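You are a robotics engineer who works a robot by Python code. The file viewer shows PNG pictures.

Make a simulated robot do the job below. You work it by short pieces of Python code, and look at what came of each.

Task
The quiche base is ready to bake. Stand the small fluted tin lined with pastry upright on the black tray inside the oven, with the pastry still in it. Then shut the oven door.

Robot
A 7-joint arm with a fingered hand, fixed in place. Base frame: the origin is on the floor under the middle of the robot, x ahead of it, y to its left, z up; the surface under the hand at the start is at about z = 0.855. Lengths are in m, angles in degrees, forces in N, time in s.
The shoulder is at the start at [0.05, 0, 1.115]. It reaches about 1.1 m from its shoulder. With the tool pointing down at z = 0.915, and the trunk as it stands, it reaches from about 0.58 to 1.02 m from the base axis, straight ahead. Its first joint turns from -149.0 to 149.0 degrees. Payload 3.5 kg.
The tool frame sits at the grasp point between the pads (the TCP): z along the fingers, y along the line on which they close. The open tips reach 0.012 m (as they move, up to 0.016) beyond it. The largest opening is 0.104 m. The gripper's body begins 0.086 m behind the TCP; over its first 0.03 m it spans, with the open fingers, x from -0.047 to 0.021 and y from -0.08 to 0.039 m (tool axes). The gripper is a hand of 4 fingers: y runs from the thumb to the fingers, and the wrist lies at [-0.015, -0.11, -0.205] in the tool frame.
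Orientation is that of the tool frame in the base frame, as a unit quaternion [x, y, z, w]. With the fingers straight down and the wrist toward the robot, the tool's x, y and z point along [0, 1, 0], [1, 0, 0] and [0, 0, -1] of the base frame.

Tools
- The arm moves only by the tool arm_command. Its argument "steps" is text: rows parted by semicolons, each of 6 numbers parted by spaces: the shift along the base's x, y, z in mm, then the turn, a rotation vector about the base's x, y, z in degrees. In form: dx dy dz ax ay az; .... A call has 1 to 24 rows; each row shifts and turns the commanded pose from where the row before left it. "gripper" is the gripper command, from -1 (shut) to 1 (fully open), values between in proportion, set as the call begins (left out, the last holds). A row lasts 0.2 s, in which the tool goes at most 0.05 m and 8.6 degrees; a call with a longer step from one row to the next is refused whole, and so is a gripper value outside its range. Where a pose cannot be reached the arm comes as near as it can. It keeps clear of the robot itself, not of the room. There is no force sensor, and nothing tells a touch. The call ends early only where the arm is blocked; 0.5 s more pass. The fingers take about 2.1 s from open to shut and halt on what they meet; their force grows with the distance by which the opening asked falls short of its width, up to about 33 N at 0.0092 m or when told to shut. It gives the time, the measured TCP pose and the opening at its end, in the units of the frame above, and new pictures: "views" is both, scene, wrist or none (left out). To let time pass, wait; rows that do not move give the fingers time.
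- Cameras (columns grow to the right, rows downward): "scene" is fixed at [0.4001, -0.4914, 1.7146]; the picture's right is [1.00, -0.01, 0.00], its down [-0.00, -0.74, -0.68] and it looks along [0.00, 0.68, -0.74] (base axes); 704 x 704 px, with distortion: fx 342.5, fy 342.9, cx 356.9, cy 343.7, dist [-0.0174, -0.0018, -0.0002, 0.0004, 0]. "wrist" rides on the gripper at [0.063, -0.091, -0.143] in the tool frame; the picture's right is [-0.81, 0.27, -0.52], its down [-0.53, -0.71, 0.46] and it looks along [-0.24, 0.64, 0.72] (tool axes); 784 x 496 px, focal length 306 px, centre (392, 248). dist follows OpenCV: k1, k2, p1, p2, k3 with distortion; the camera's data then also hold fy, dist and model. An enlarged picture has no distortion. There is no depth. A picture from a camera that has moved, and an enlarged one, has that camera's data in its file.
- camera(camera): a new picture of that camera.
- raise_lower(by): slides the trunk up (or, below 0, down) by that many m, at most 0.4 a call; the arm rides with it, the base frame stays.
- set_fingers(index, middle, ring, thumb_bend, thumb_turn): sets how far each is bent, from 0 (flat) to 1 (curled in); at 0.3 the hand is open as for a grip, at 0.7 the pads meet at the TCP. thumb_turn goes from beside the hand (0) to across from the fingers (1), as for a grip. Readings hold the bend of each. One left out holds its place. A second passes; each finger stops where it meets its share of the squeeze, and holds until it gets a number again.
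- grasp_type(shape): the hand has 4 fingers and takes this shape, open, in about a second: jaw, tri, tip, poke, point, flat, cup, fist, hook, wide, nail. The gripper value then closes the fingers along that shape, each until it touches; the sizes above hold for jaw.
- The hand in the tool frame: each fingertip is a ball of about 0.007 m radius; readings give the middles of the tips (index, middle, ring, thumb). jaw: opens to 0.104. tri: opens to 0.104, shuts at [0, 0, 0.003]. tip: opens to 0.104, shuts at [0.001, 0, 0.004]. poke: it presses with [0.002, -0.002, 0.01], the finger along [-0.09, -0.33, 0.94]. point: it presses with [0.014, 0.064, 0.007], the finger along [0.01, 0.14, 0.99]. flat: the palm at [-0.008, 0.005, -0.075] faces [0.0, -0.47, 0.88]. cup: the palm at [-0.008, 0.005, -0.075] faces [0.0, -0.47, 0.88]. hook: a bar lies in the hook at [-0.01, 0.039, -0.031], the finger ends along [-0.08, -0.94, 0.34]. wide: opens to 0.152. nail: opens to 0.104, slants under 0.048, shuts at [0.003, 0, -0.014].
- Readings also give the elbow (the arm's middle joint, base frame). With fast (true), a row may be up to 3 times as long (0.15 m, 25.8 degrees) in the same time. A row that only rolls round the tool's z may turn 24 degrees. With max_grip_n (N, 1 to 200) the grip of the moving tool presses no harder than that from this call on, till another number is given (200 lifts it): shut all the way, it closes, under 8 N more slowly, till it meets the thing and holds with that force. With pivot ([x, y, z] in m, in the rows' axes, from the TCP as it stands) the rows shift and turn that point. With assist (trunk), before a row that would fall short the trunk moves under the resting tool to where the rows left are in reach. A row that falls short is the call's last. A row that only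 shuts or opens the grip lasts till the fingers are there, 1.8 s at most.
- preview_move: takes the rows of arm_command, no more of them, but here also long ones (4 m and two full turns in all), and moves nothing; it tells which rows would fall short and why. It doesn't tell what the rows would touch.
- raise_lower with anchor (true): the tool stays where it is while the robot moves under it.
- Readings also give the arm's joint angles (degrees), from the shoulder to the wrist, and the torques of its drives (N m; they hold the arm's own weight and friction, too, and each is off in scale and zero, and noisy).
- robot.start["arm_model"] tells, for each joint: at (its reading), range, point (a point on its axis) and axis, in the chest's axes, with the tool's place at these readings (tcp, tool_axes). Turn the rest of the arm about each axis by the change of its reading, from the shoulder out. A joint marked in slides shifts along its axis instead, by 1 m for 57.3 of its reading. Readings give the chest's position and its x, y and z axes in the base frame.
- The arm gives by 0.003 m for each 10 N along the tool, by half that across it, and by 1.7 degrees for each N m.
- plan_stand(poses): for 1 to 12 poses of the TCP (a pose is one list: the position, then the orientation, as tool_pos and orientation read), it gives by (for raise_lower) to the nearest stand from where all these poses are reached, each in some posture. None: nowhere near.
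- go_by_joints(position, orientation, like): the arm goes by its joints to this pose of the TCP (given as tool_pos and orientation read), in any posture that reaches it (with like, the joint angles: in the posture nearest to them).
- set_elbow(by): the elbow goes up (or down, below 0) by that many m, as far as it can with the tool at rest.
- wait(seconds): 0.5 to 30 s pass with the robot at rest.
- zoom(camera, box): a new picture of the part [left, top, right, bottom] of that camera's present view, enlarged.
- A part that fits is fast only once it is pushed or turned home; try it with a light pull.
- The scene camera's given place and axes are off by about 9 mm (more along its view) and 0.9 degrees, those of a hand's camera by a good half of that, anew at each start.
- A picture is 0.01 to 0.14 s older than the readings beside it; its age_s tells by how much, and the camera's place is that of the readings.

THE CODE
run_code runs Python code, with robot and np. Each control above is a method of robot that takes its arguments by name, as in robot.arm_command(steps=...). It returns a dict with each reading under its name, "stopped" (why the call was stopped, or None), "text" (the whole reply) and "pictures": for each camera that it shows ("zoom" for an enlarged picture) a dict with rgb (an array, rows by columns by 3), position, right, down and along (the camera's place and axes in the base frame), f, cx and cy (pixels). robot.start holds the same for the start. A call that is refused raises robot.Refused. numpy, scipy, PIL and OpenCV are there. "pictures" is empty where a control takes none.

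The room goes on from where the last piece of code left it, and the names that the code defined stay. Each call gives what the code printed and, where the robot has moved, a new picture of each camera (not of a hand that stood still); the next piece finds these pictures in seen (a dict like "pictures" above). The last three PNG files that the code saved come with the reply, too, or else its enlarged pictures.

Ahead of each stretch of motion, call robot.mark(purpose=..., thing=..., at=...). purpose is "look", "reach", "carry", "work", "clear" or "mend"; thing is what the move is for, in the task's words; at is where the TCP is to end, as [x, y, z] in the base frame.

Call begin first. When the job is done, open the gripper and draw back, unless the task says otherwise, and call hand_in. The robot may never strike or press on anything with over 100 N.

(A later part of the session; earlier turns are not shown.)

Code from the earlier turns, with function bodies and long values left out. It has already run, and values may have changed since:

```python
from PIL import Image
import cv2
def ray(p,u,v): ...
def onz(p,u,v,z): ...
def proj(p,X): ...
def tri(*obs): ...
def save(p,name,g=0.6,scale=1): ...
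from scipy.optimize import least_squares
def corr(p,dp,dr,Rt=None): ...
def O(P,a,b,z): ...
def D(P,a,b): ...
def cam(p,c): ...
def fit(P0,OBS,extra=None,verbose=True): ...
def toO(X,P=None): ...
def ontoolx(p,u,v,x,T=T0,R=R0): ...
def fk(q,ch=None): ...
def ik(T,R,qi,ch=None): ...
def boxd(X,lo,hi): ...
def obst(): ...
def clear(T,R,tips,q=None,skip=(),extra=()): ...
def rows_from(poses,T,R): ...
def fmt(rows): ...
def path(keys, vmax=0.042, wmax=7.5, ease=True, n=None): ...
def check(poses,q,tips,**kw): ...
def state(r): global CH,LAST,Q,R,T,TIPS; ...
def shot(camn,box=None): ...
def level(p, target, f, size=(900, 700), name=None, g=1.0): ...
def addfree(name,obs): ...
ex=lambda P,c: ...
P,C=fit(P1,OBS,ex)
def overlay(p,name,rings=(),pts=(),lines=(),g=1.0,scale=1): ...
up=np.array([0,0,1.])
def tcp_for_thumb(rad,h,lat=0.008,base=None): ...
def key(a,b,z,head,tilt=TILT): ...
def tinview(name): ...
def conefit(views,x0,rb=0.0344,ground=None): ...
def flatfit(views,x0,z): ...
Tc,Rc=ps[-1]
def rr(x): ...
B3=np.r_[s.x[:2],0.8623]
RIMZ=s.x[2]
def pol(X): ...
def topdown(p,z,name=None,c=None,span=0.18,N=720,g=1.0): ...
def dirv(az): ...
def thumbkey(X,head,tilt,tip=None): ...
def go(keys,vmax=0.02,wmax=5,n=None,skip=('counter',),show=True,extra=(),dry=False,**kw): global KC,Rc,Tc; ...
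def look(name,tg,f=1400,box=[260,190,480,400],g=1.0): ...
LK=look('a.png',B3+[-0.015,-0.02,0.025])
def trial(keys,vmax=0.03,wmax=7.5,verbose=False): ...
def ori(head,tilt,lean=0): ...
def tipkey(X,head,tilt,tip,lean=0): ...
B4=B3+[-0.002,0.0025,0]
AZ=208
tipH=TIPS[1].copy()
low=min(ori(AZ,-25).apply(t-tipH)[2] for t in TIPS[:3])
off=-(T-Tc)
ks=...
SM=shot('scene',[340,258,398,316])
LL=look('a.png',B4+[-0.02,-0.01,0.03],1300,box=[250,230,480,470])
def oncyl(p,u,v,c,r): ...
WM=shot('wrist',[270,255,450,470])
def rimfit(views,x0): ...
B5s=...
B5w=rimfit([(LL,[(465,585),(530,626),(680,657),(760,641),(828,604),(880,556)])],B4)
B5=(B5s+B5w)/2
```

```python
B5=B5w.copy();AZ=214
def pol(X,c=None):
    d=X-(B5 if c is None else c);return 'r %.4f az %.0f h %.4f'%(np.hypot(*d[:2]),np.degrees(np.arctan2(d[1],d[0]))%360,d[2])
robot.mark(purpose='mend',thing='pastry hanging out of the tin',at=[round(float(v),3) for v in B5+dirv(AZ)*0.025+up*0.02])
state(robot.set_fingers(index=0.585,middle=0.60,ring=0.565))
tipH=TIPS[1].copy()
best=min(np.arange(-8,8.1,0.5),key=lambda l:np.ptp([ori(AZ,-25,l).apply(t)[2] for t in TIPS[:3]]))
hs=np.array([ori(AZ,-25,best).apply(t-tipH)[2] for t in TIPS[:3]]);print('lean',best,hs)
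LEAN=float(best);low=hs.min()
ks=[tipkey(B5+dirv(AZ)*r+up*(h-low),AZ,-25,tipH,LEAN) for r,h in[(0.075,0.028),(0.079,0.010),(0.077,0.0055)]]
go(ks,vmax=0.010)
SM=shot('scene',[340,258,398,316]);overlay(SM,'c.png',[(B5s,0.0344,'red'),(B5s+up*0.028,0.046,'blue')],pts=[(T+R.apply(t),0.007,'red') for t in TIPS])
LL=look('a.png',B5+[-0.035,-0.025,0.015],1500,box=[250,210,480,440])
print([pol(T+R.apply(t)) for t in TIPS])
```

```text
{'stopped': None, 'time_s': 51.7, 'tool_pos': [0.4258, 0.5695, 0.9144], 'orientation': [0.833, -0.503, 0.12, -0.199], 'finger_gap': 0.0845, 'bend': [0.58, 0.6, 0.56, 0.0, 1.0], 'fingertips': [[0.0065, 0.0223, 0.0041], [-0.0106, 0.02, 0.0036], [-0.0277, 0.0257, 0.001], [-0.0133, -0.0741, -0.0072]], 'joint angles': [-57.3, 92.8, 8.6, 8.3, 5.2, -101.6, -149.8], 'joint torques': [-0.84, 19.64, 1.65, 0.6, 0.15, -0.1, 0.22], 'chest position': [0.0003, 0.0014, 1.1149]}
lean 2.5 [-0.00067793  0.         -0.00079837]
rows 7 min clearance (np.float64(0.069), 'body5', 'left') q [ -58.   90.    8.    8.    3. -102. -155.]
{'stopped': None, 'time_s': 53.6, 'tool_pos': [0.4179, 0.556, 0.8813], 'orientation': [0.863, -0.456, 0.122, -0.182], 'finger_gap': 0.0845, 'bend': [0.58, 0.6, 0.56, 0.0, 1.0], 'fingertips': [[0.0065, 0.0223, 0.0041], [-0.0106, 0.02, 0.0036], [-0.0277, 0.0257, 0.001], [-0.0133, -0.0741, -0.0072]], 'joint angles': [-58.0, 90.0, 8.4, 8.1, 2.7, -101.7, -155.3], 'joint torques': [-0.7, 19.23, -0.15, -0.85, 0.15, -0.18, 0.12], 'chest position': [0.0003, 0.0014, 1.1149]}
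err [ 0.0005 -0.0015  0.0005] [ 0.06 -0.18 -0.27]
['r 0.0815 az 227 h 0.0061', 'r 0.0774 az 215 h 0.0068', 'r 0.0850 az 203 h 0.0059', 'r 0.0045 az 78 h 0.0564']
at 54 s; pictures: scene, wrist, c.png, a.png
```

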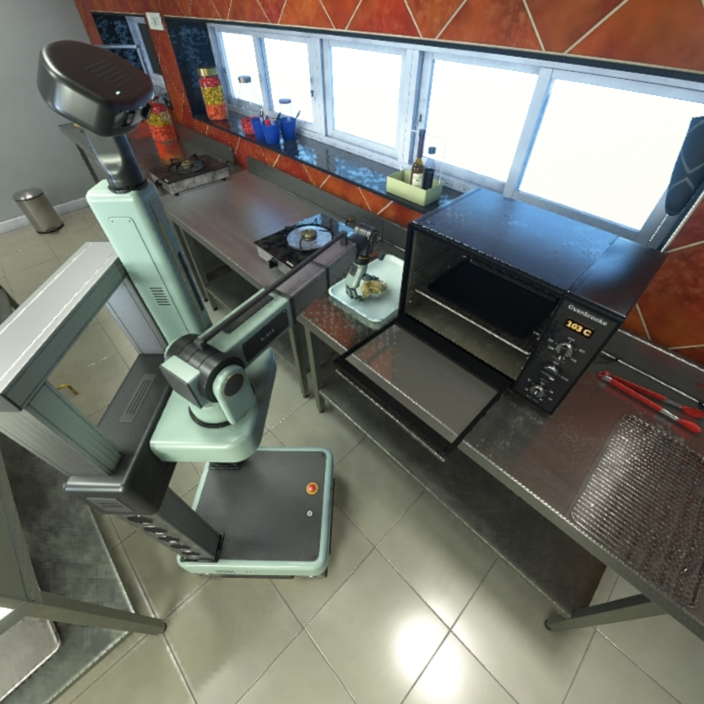

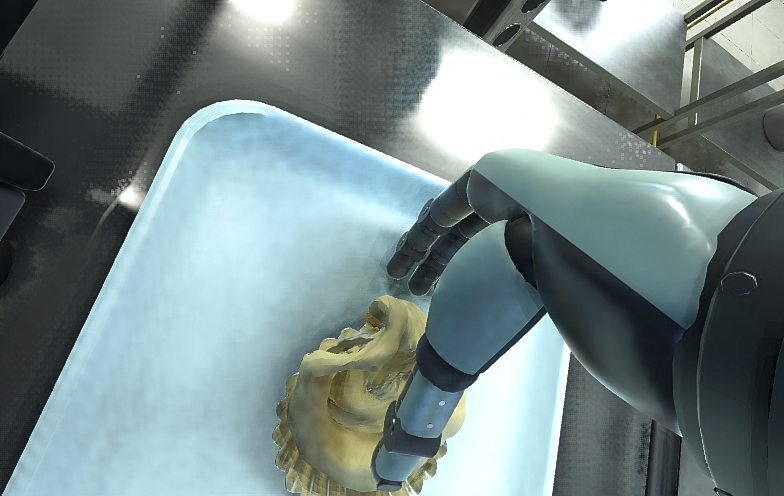

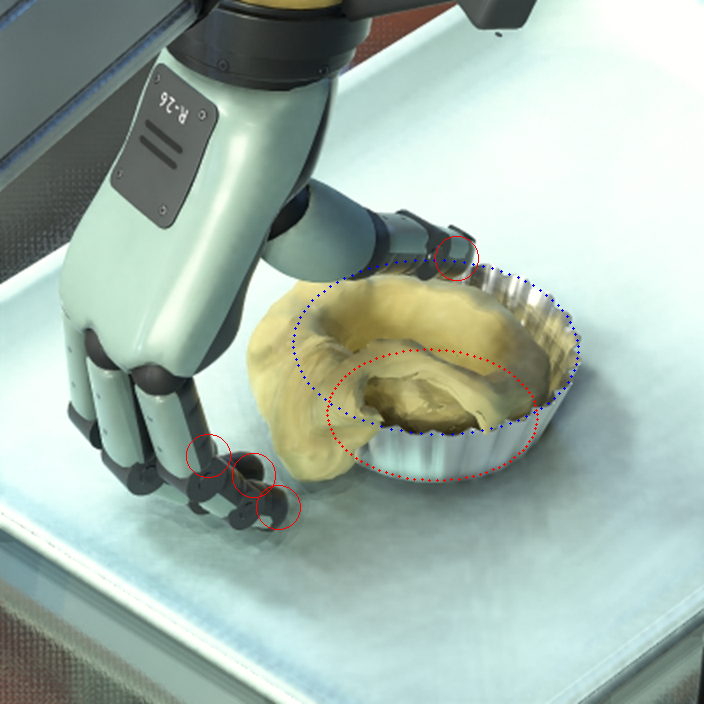

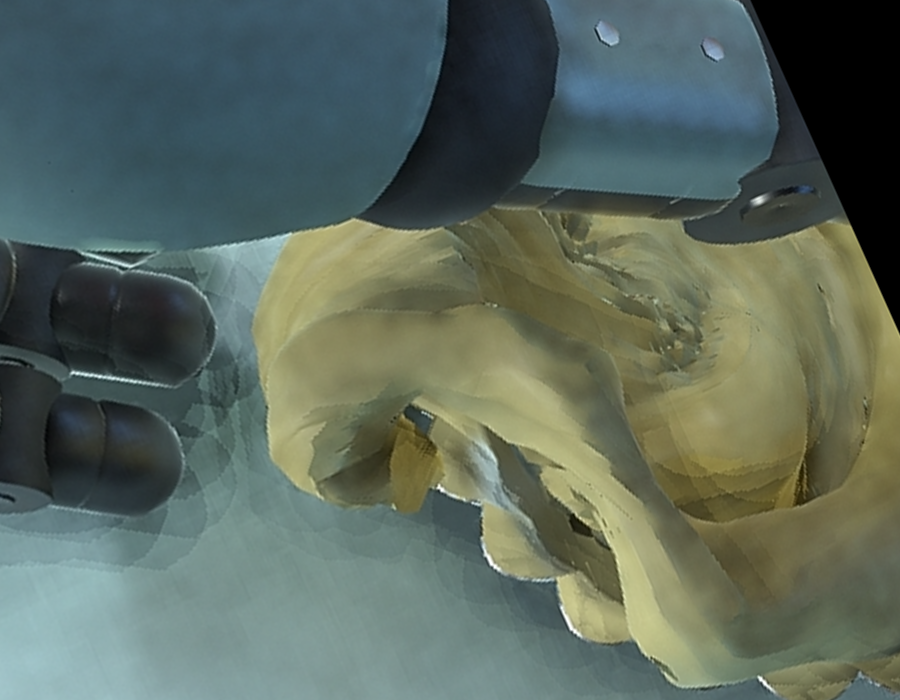

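```python
off=-(T-Tc)
ks=[tipkey(B5+off+dirv(az)*r+up*h,AZ,-25,tipH,LEAN) for az,r,h in[(212,0.071,0.0048),(211,0.055,0.0046),(210,0.044,0.0046)]]
go(ks,vmax=0.007)
SM=shot('scene',[345,262,398,315]);save(SM,'c.png',1.0)
LL=look('a.png',B5+[-0.025,-0.02,0.015],1500,box=[250,210,480,440])
print([pol(T+R.apply(t)) for t in TIPS])
```

```text
rows 7 min clearance (np.float64(0.071), 'body5', 'left') q [ -57.   90.    9.    9.    2. -102. -156.]
{'stopped': None, 'time_s': 55.6, 'tool_pos': [0.443, 0.576, 0.8793], 'orientation': [0.863, -0.456, 0.121, -0.181], 'finger_gap': 0.0832, 'bend': [0.59, 0.6, 0.56, 0.0, 1.0], 'fingertips': [[0.0058, 0.0206, 0.0042], [-0.0106, 0.02, 0.0036], [-0.0277, 0.0257, 0.001], [-0.0133, -0.0741, -0.0072]], 'joint angles': [-57.1, 89.8, 9.3, 9.0, 2.5, -101.7, -156.1], 'joint torques': [-0.78, 18.94, 0.18, 0.09, 0.06, 0.19, 0.17], 'chest position': [0.0002, 0.0012, 1.1149]}
err [ 0.0003 -0.004   0.0008] [ 0.01 -0.03 -0.26]
['r 0.0483 az 232 h 0.0047', 'r 0.0454 az 213 h 0.0048', 'r 0.0547 az 195 h 0.0040', 'r 0.0358 az 43 h 0.0543']
at 56 s; pictures: scene, wrist, c.png, a.png
```

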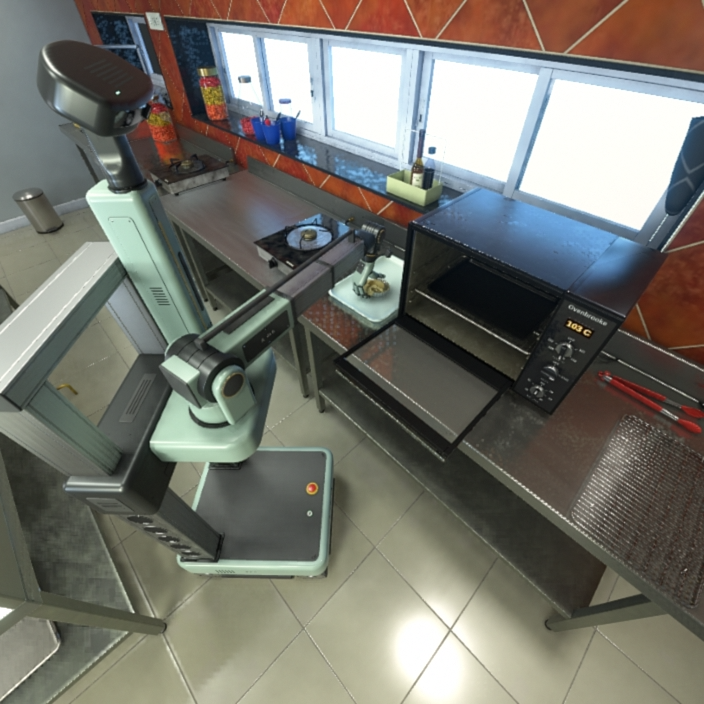

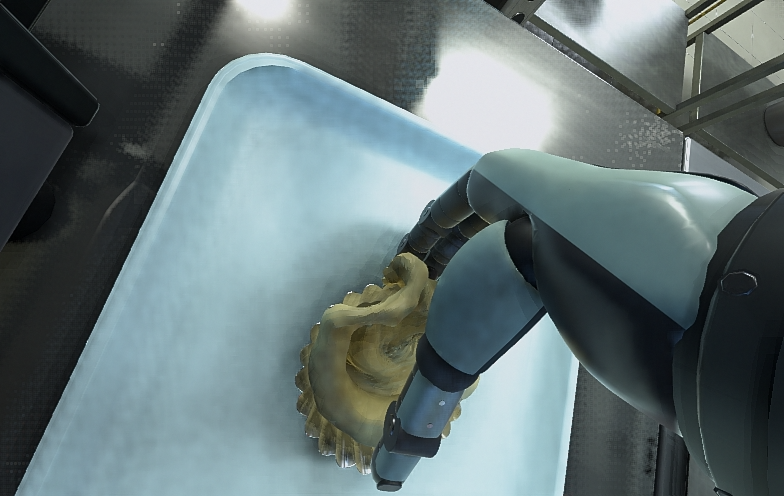

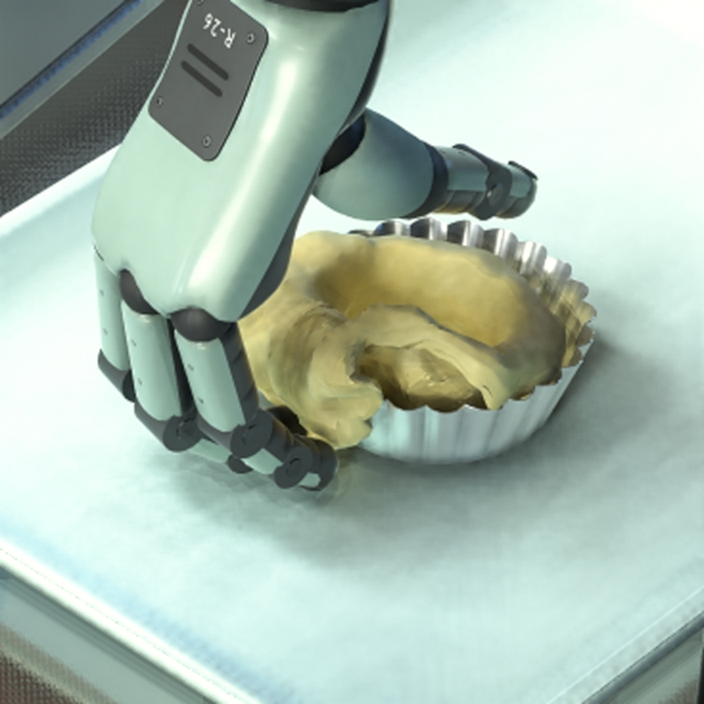

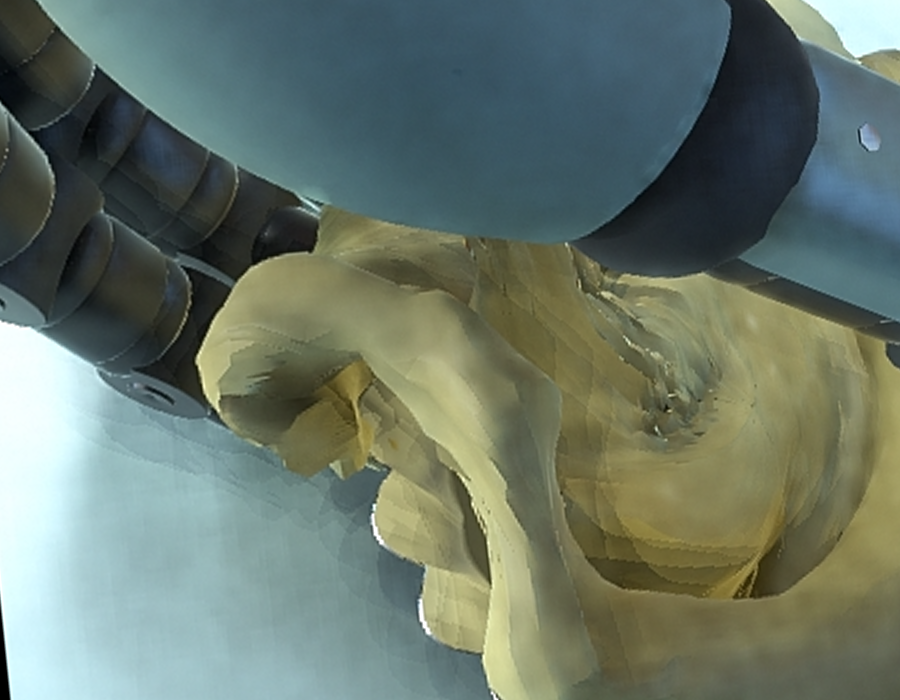

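```python
WM=shot('wrist',[280,240,480,480])
im=topdown(WM,RIMZ,c=B5)
for t in TIPS[:3]:
    X=T+R.apply(t);cv2.circle(im,(int(360+(X[0]-B5[0])*4000),int(360-(X[1]-B5[1])*4000)),28,(0,255,0),1)
Image.fromarray(np.hstack([im,topdown(SM,RIMZ,c=B5s)])).save('a.png')
save(WM,'b.png',0.8)
```

```text
at 56 s; pictures: a.png, b.png
```

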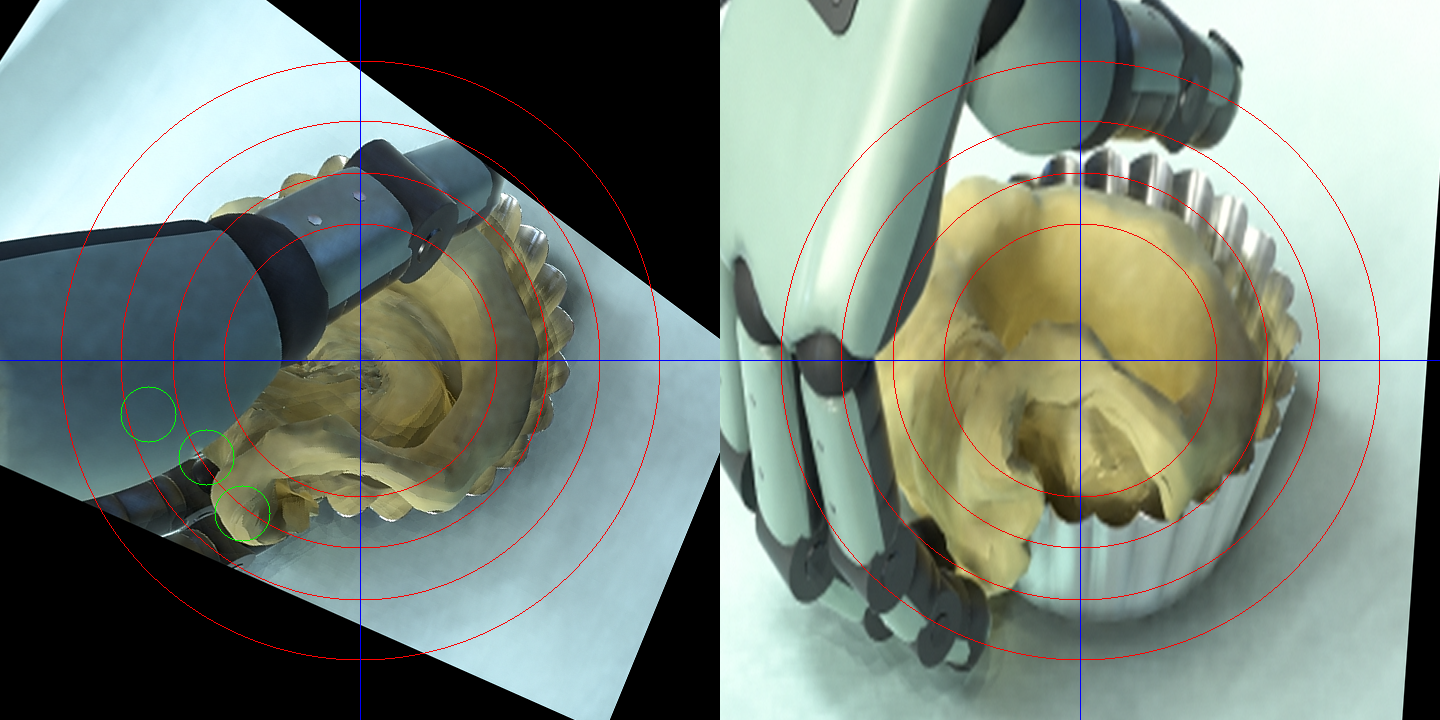

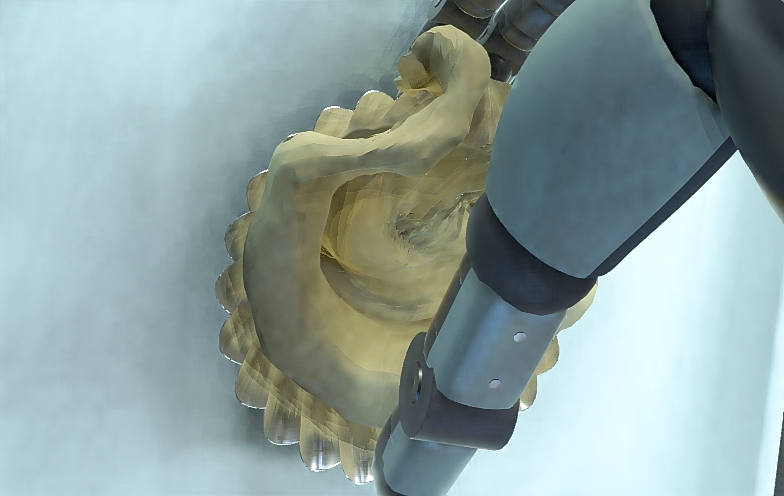

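```python
B6=B5+[0.0065,0.0055,0]
state(robot.set_fingers(index=0.605,ring=0.61))
off=-(T-Tc)
ks=[tipkey(B6+off+dirv(212)*r+up*h,AZ,t,tipH,LEAN) for r,h,t in[(0.041,0.005,-25),(0.043,0.014,-27),(0.047,0.025,-29),(0.045,0.034,-30)]]
go(ks,vmax=0.005)
SM=shot('scene',[345,258,400,313]);save(SM,'c.png',1.0)
WM=shot('wrist',[270,220,490,480]);save(WM,'b.png',0.8)
print([pol(T+R.apply(t),B6) for t in TIPS])
```

```text
{'stopped': None, 'time_s': 57.5, 'tool_pos': [0.4427, 0.5774, 0.879], 'orientation': [0.863, -0.456, 0.122, -0.182], 'finger_gap': 0.0818, 'bend': [0.6, 0.6, 0.61, 0.0, 1.0], 'fingertips': [[0.0059, 0.0202, 0.0044], [-0.0106, 0.02, 0.0036], [-0.0277, 0.0188, 0.0009], [-0.0133, -0.0741, -0.0072]], 'joint angles': [-57.1, 89.7, 9.3, 9.0, 2.5, -101.5, -156.2], 'joint torques': [-0.65, 20.66, -0.76, -1.65, 0.08, -0.31, 0.26], 'chest position': [0.0003, 0.0014, 1.1149]}
rows 11 min clearance (np.float64(0.069), 'body5', 'left') q [ -58.   92.    9.    9.    1. -100. -156.]
{'stopped': None, 'time_s': 60.0, 'tool_pos': [0.4488, 0.584, 0.9076], 'orientation': [0.856, -0.449, 0.139, -0.217], 'finger_gap': 0.0822, 'bend': [0.6, 0.6, 0.61, 0.0, 1.0], 'fingertips': [[0.0059, 0.0202, 0.0044], [-0.0106, 0.02, 0.0036], [-0.0277, 0.0188, 0.0009], [-0.0133, -0.0741, -0.0072]], 'joint angles': [-57.6, 92.2, 9.0, 8.8, 0.6, -99.7, -156.1], 'joint torques': [-1.56, 20.97, 1.77, 0.3, 0.16, -0.2, 0.24], 'chest position': [0.0004, 0.0015, 1.1149]}
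err [ 0.0001 -0.0003 -0.0018] [-0.11  0.21 -0.02]
['r 0.0453 az 231 h 0.0317', 'r 0.0437 az 209 h 0.0318', 'r 0.0485 az 189 h 0.0340', 'r 0.0338 az 49 h 0.0877']
at 60 s; pictures: scene, wrist, c.png, b.png
```

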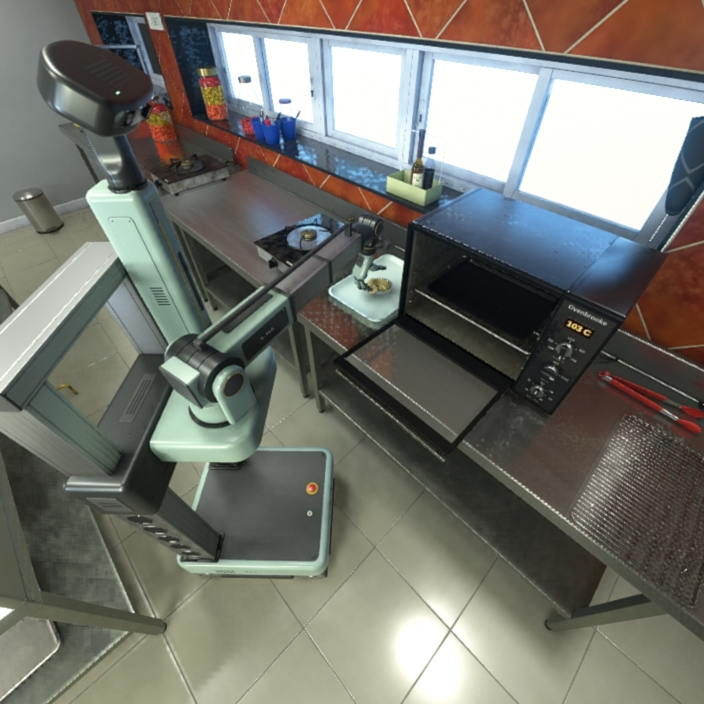

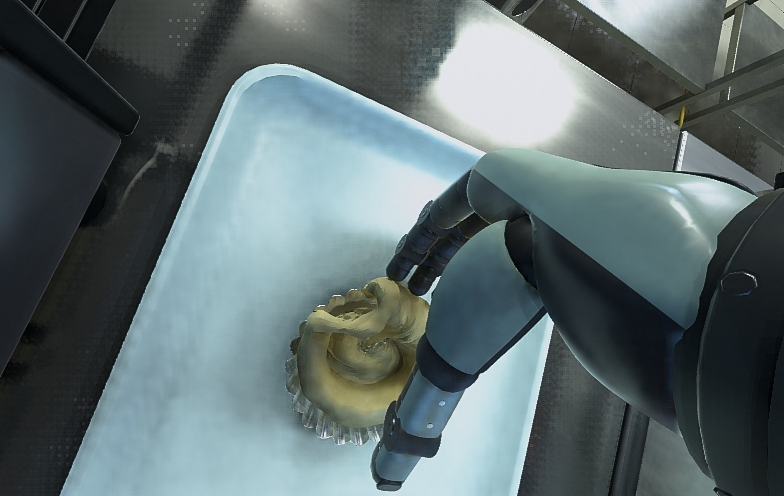

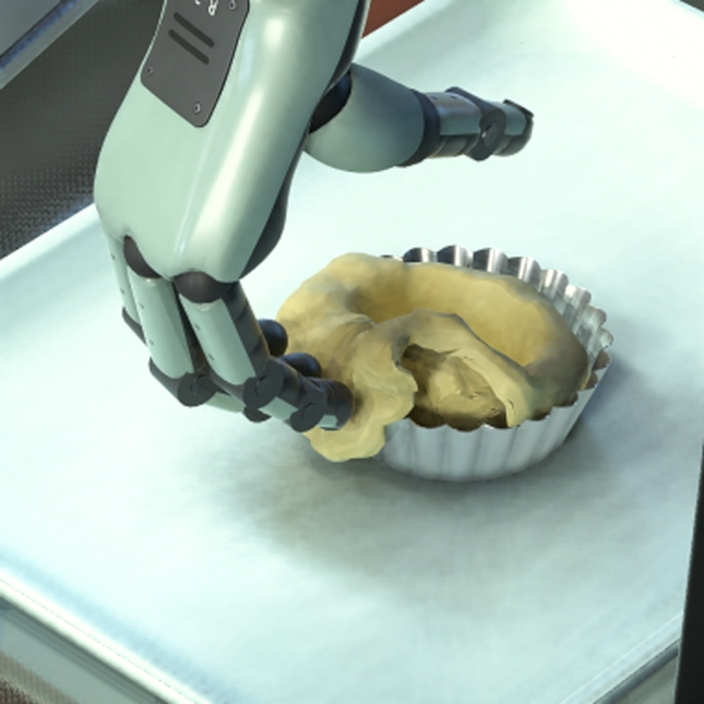

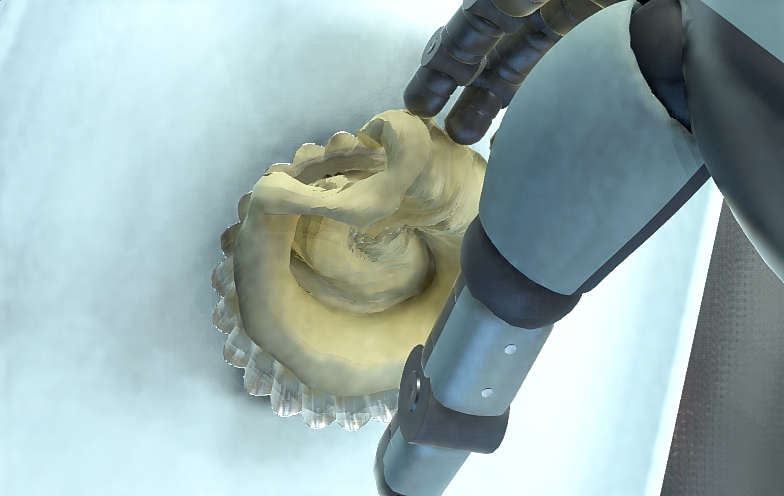

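```python
B7w=rimfit([(WM,[(340,132),(308,144),(243,196),(222,238),(212,278),(213,318),(226,358),(252,392),(284,415),(317,428),(351,430)])],B6)
B7s=rimfit([(SM,[(420,248),(455,246),(490,248),(522,256),(552,270),(580,288),(600,310),(612,336),(428,427),(463,430),(500,428)])],B6)
print(toO(B7w))
im=topdown(WM,RIMZ,c=B7w)
for t in TIPS[:3]:
    X=T+R.apply(t);cv2.circle(im,(int(360+(X[0]-B7w[0])*4000),int(360-(X[1]-B7w[1])*4000)),28,(0,255,0),1)
Image.fromarray(np.hstack([im,topdown(SM,RIMZ,c=B7s)])).save('a.png')
print([oncyl(SM,345,461,B7s,r) for r in(0.045,0.05,0.055,0.06)])
```

```text
[0.4831 0.614 ] [ 0.4 -0.1  0.2 -0.2  0.   0.1  0.1 -0.2 -0.2  0.3  0.3]
[0.4774 0.6102] [ 0.7  0.5  0.9  0.4 -0.6 -0.4 -0.2  0.7  0.6  0.6  0.6]
[-0.1849253   0.07974578  0.8623    ]
['r0.045 az218 h0.001', 'r0.050 az225 h0.007', 'r0.055 az229 h0.012', 'r0.060 az233 h0.017']
at 60 s; pictures: a.png
```

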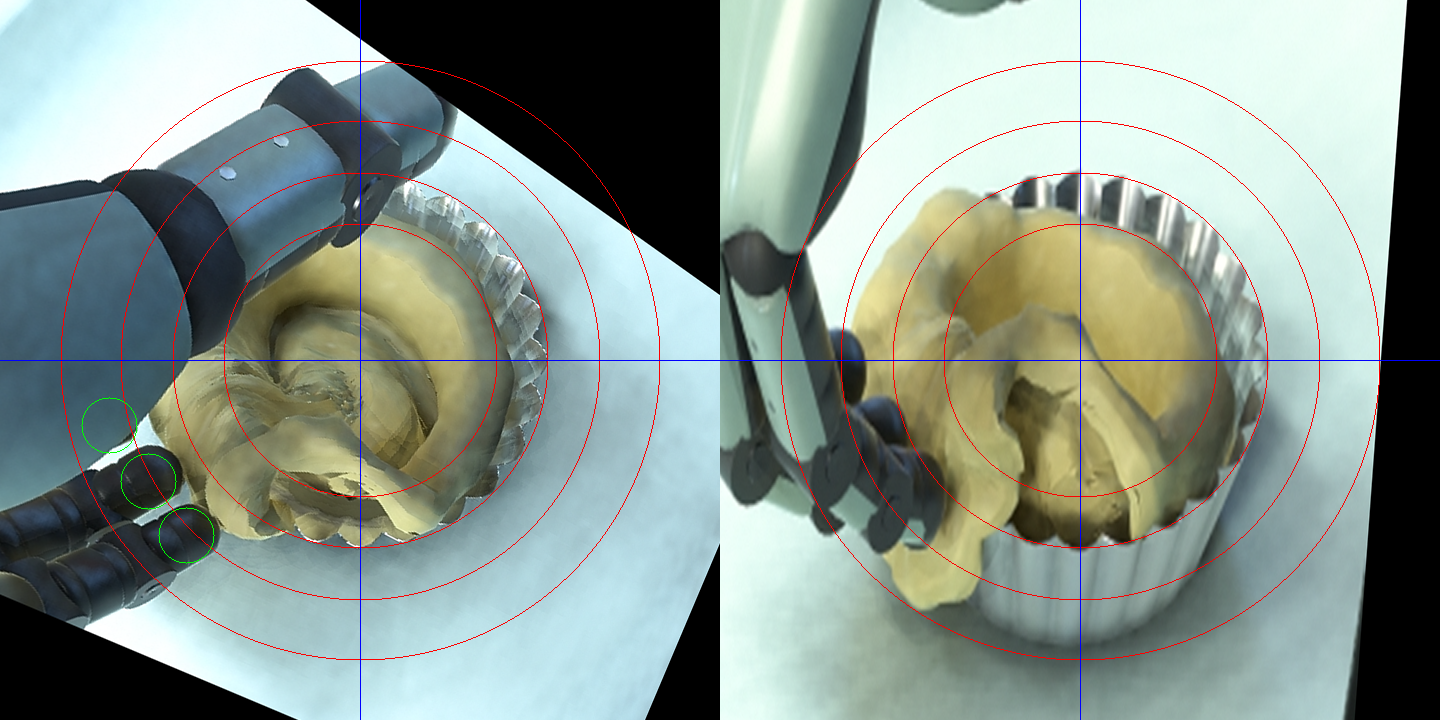

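```python
B7=(B7s+[0.0005,0.0,0]);HEAD=82;TILT=20;AZP=265
fm=np.array([-0.0025,0.0135,0.004])   # middle between index and middle tips
def fkey(r,h,c,az=None,head=None,tilt=None,tip=None):
    return tipkey(c+dirv(AZP if az is None else az)*r+up*h,HEAD if head is None else head,TILT if tilt is None else tilt,fm if tip is None else tip)
ks=[tipkey(B7w+dirv(212)*0.072+up*0.065,208,-27,tipH,0),[*(B7+[-0.06,-0.03,0.11]),178,-24,-11],[*(B7+[-0.055,-0.04,0.115]),150,-20,-17],[*(B7+[-0.035,-0.055,0.105]),105,-2,-10],fkey(0.050,0.062,B7)]
ps,qs=trial(ks,vmax=0.03,wmax=7.5)
for h,r in((0.062,0.05),(0.017,0.03)):
    k=fkey(r,h,B7);print(clear(np.array(k[:3]),ori(*k[3:]),TIPS,skip=('counter',)))
```

```text
22 (np.float64(0.023), 'body1', 'left') 0.043 every row is in reach
(np.float64(0.025), 'body1', 'left')
(np.float64(0.018), 'body1', 'left')
at 60 s; pictures: scene, wrist
```

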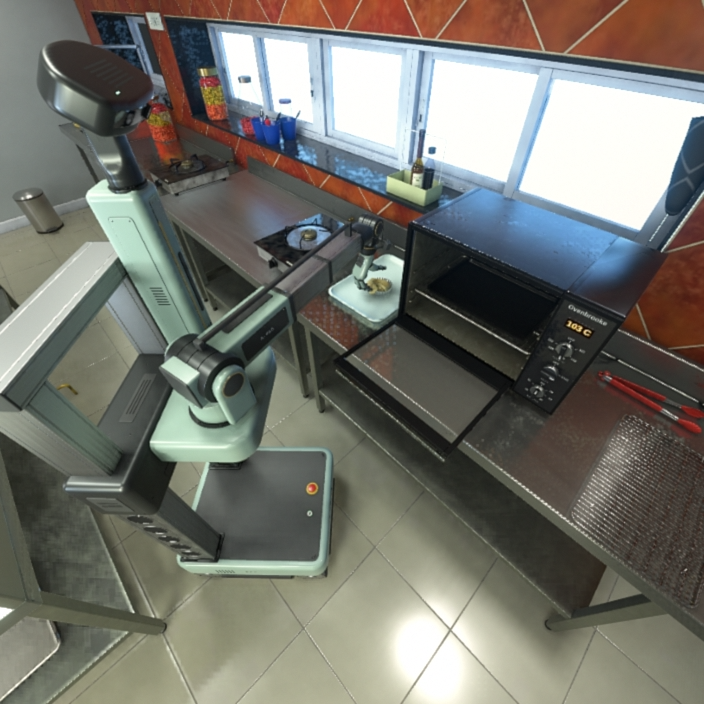

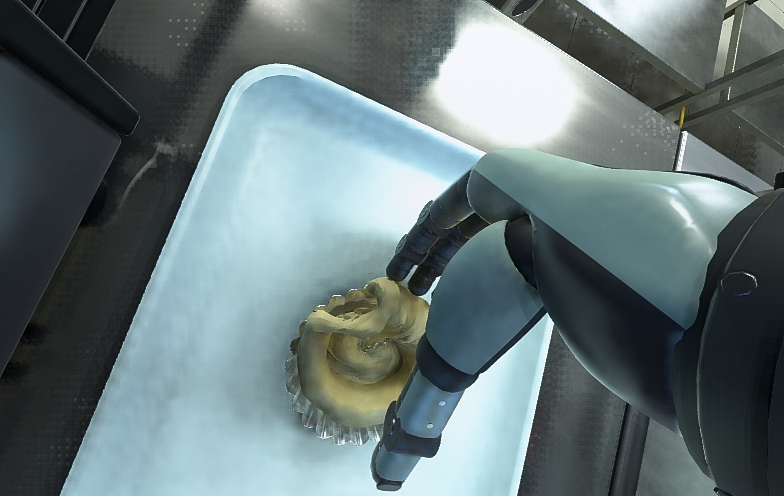

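```python
robot.mark(purpose='reach',thing='small fluted tin lined with pastry',at=[round(float(v),3) for v in fkey(0.03,0.017,B7)[:3]])
go(ks,vmax=0.03,wmax=7.5,gripper=-0.70)
state(robot.set_fingers(ring=0.2))
WN=shot('wrist',[260,230,470,410]);LN=level(WN,B7+[0,-0.02,0.025],1700,name='a.png')
overlay(LN,'b.png',[(B7,0.0344,'red'),(B7+up*0.028,0.046,'blue')],pts=[(T+R.apply(t),0.007,'red') for t in TIPS])
SM=shot('scene',[340,235,420,315]);save(SM,'c.png',1.0)
```

```text
rows 22 min clearance (np.float64(0.023), 'body1', 'left') q [-42.  86.   4.   4.  47. -47. -60.]
{'stopped': None, 'time_s': 65.0, 'tool_pos': [0.4706, 0.5452, 0.9242], 'orientation': [0.069, 0.982, 0.173, 0.013], 'finger_gap': 0.0149, 'bend': [0.64, 0.64, 0.64, 0.65, 1.0], 'fingertips': [[0.0059, 0.0144, 0.0042], [-0.0112, 0.0153, 0.0032], [-0.0287, 0.0151, 0.0017], [0.0005, -0.016, 0.0032]], 'joint angles': [-42.0, 86.4, 4.5, 4.3, 46.8, -47.4, -60.2], 'joint torques': [-0.66, 16.94, -1.53, -3.31, 0.71, 0.42, 0.16], 'chest position': [0.0004, 0.0011, 1.1149]}
err [ 0.0015 -0.0016  0.0008] [-0.02 -0.09 -0.06]
{'stopped': None, 'time_s': 66.4, 'tool_pos': [0.4707, 0.5452, 0.9242], 'orientation': [0.071, 0.982, 0.172, 0.013], 'finger_gap': 0.0158, 'bend': [0.64, 0.64, 0.31, 0.65, 1.0], 'fingertips': [[0.0059, 0.0144, 0.0042], [-0.0112, 0.0153, 0.0032], [-0.0274, 0.0584, 0.0003], [0.0005, -0.016, 0.0032]], 'joint angles': [-42.0, 86.4, 4.5, 4.3, 46.8, -47.3, -60.2], 'joint torques': [-0.65, 16.36, -1.91, -2.73, 0.63, 0.34, 0.2], 'chest position': [0.0004, 0.0011, 1.1149]}
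at 66 s; pictures: scene, wrist, a.png, b.png, c.png
```

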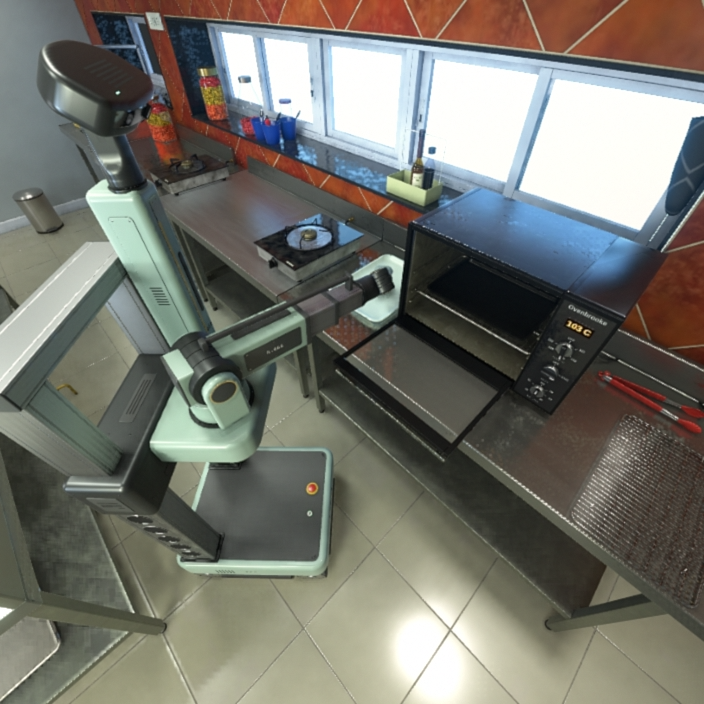

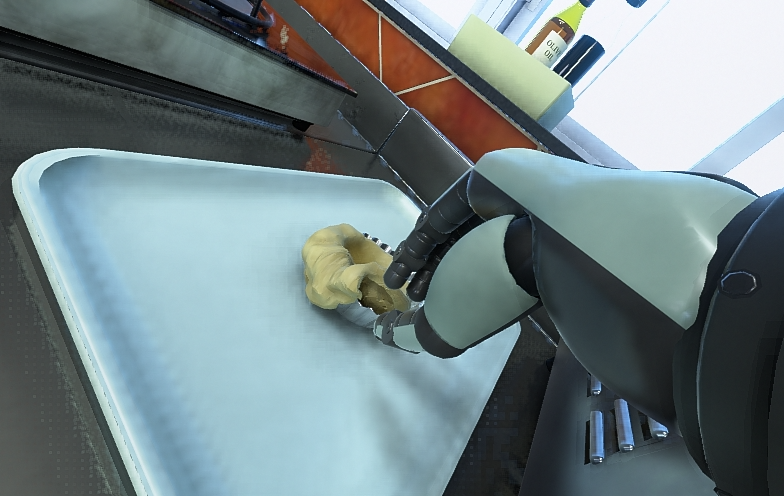

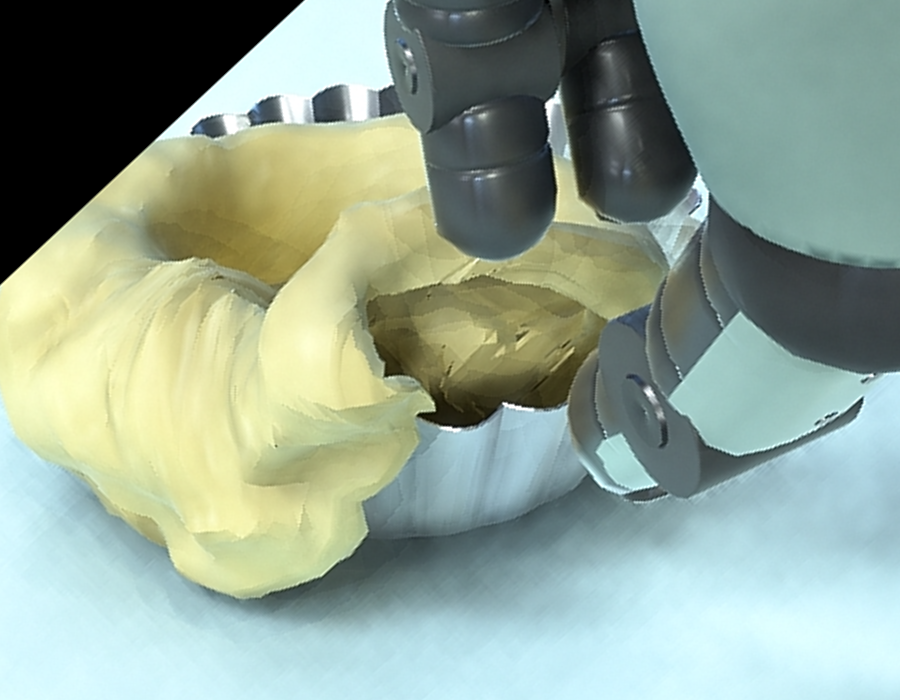

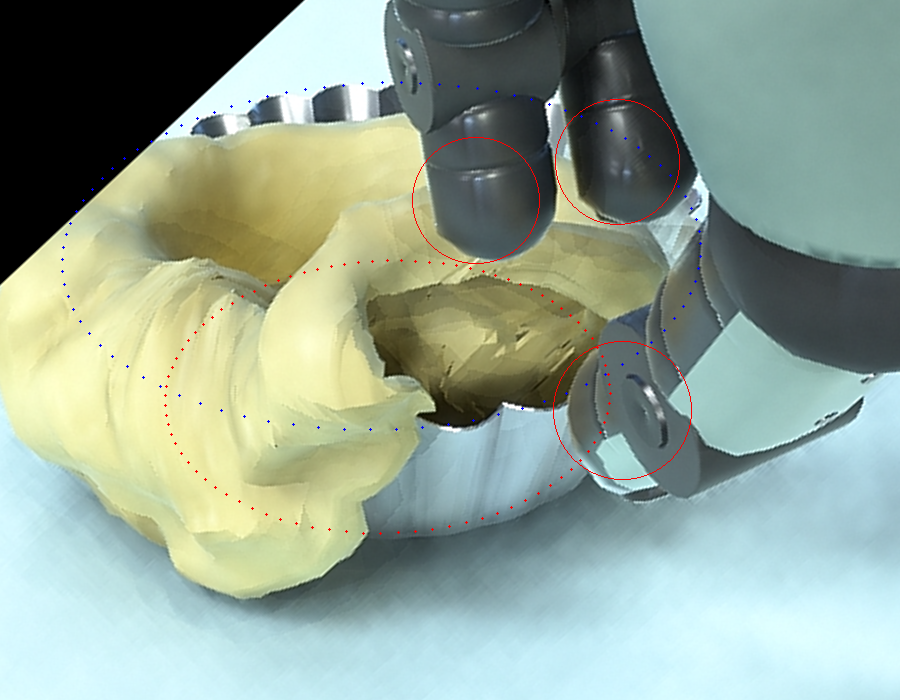

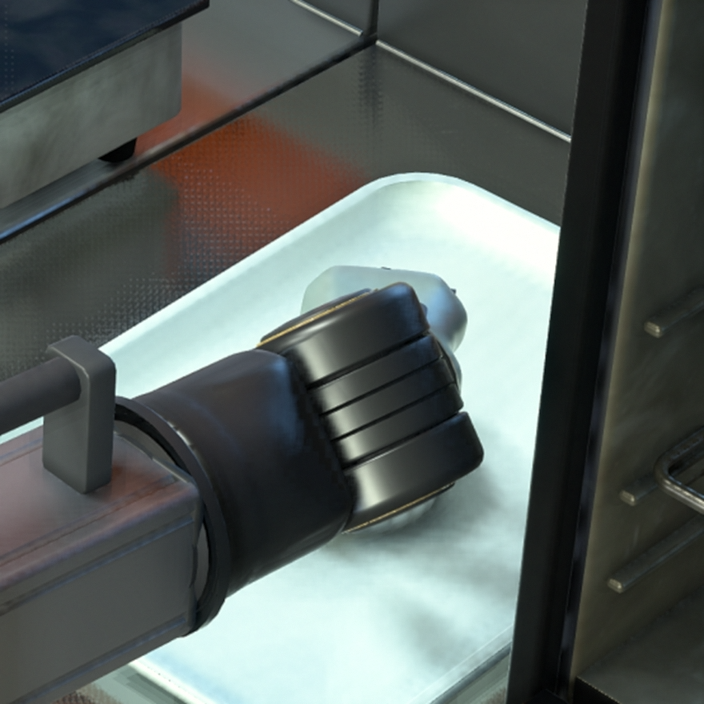

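```python
state(robot.set_fingers(ring=0.15))
fm=TIPS[:2].mean(0);off=-(T-Tc);B7=B7+[-0.0005,0,0]
ks=[]
for r,h in((0.041,0.045),(0.0355,0.035),(0.0325,0.027),(0.0285,0.017)):
    k=fkey(r,h,B7+off,az=265.5);ks.append(k)
go(ks,vmax=0.008,max_grip_n=12)
print([pol(T+R.apply(t),B7) for t in TIPS])
WN=shot('wrist',[270,190,480,380]);LN=level(WN,B7+[0,-0.02,0.02],1500,name='a.png')
overlay(LN,'b.png',[(B7,0.0344,'red'),(B7+up*0.028,0.046,'blue')],pts=[(T+R.apply(t),0.007,'red') for t in TIPS])
```

```text
{'stopped': None, 'time_s': 67.4, 'tool_pos': [0.4707, 0.5452, 0.9242], 'orientation': [0.071, 0.982, 0.172, 0.013], 'finger_gap': 0.0158, 'bend': [0.64, 0.64, 0.15, 0.65, 1.0], 'fingertips': [[0.0059, 0.0144, 0.0042], [-0.0112, 0.0153, 0.0032], [-0.0298, 0.0803, -0.0087], [0.0005, -0.016, 0.0032]], 'joint angles': [-42.0, 86.4, 4.5, 4.3, 46.8, -47.3, -60.2], 'joint torques': [-0.55, 16.78, -2.46, -2.0, 0.66, 0.39, 0.32], 'chest position': [0.0004, 0.0011, 1.1149]}
rows 9 min clearance (np.float64(0.02), 'body1', 'left') q [-44.  82.   5.   5.  49. -43. -64.]
{'stopped': None, 'time_s': 69.7, 'tool_pos': [0.4684, 0.5672, 0.8792], 'orientation': [0.071, 0.982, 0.173, 0.013], 'finger_gap': 0.0159, 'bend': [0.64, 0.64, 0.15, 0.65, 1.0], 'fingertips': [[0.0058, 0.015, 0.0037], [-0.0112, 0.0153, 0.0032], [-0.0298, 0.0803, -0.0087], [0.0005, -0.016, 0.0032]], 'joint angles': [-43.7, 81.9, 5.1, 4.8, 49.2, -43.0, -63.3], 'joint torques': [-1.63, 15.55, -4.99, -4.46, 0.61, 0.18, 0.2], 'chest position': [0.0004, 0.001, 1.1149]}
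err [-0.0005 -0.0016  0.0023] [-0.02 -0.05 -0.28]
['r 0.0298 az 245 h 0.0185', 'r 0.0296 az 278 h 0.0191', 'r 0.0394 az 38 h 0.0526', 'r 0.0579 az 259 h 0.0084']
at 70 s; pictures: scene, wrist, a.png, b.png
```

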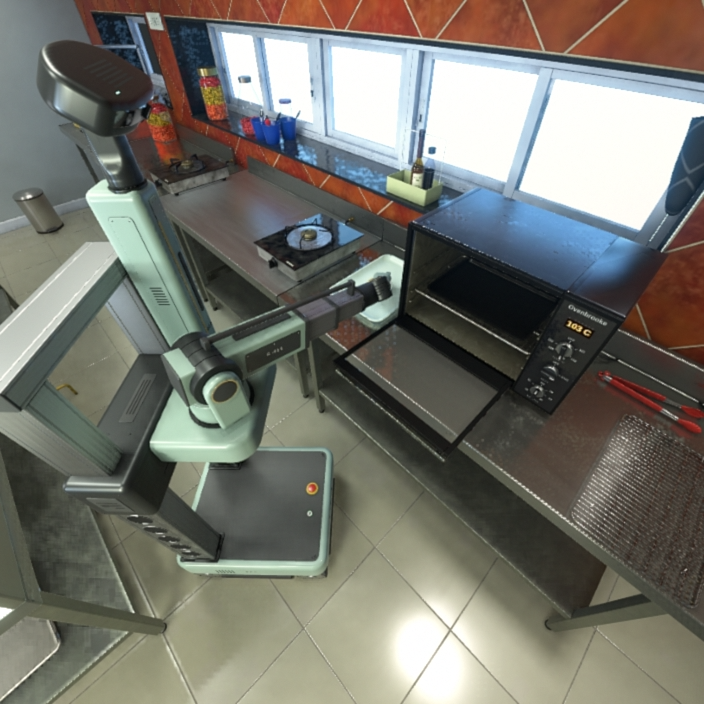

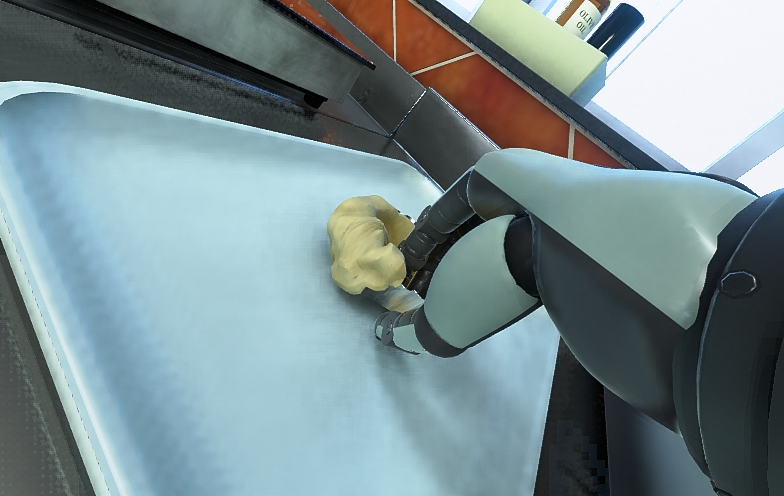

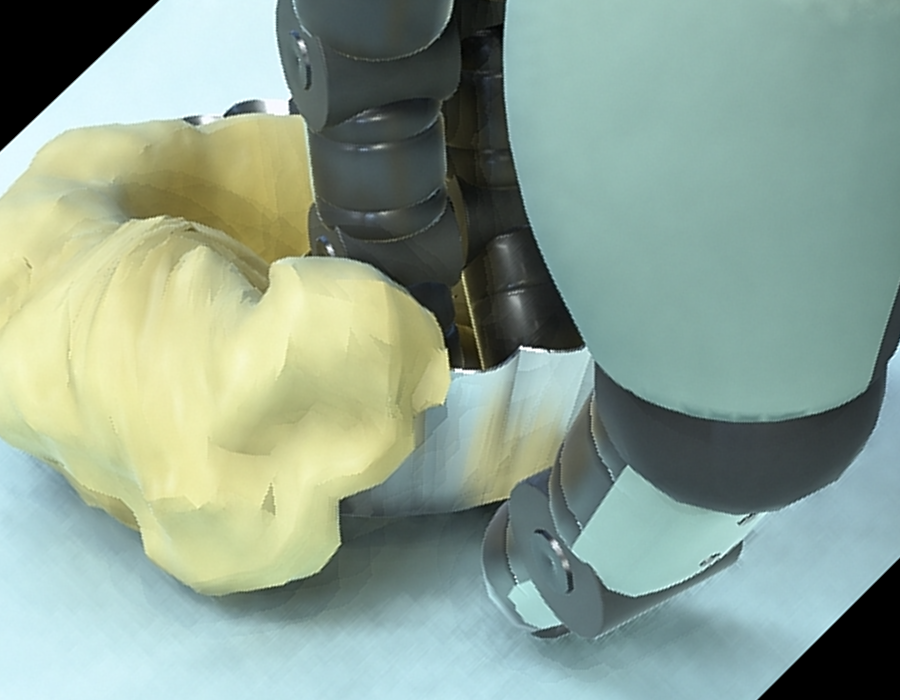

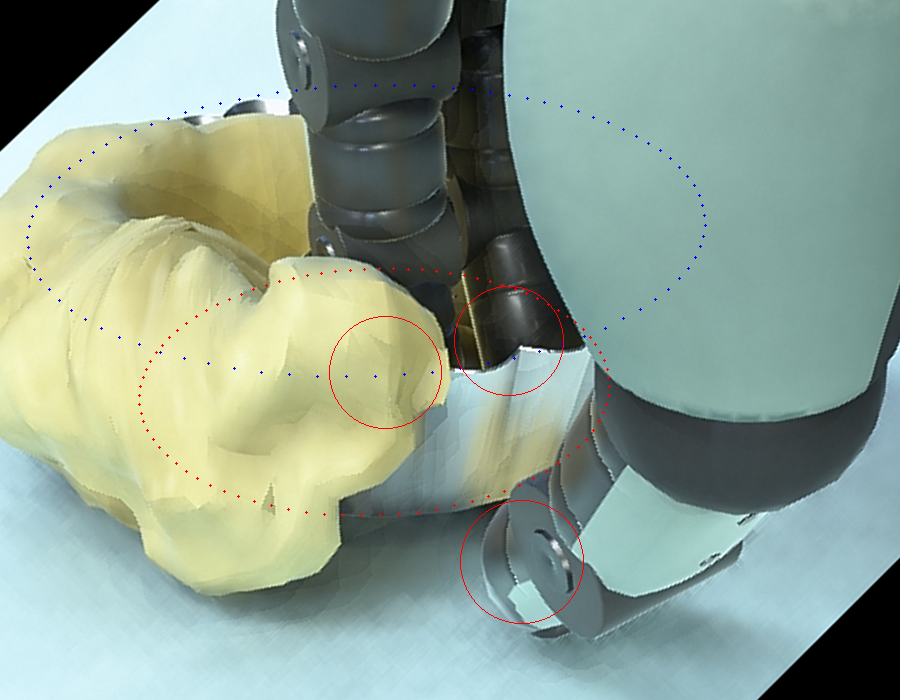

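```python
state(robot.set_fingers(index=0.70,middle=0.70,thumb_bend=0.72))
print([pol(T+R.apply(t),B7) for t in TIPS])
WN=shot('wrist',[270,180,480,380]);LO=level(WN,B7+[0,-0.02,0.02],1500,name='a.png')
overlay(LO,'b.png',[(B7,0.0344,'red'),(B7+up*0.028,0.046,'blue')],pts=[(T+R.apply(t),0.007,'red') for t in TIPS])
```

```text
{'stopped': None, 'time_s': 71.1, 'tool_pos': [0.4698, 0.5671, 0.8783], 'orientation': [0.069, 0.982, 0.172, 0.014], 'finger_gap': 0.0017, 'bend': [0.66, 0.66, 0.15, 0.74, 1.0], 'fingertips': [[0.0077, 0.012, 0.0037], [-0.0114, 0.0096, 0.0058], [-0.0298, 0.0803, -0.0087], [0.0012, -0.0042, 0.0019]], 'joint angles': [-43.8, 81.9, 5.0, 4.8, 49.2, -43.0, -63.4], 'joint torques': [-0.71, 16.89, -2.62, -4.22, 0.34, 0.31, 0.16], 'chest position': [0.0003, 0.001, 1.1149]}
['r 0.0325 az 246 h 0.0166', 'r 0.0342 az 279 h 0.0139', 'r 0.0403 az 38 h 0.0516', 'r 0.0471 az 259 h 0.0128']
at 71 s; pictures: scene, wrist, a.png, b.png
```

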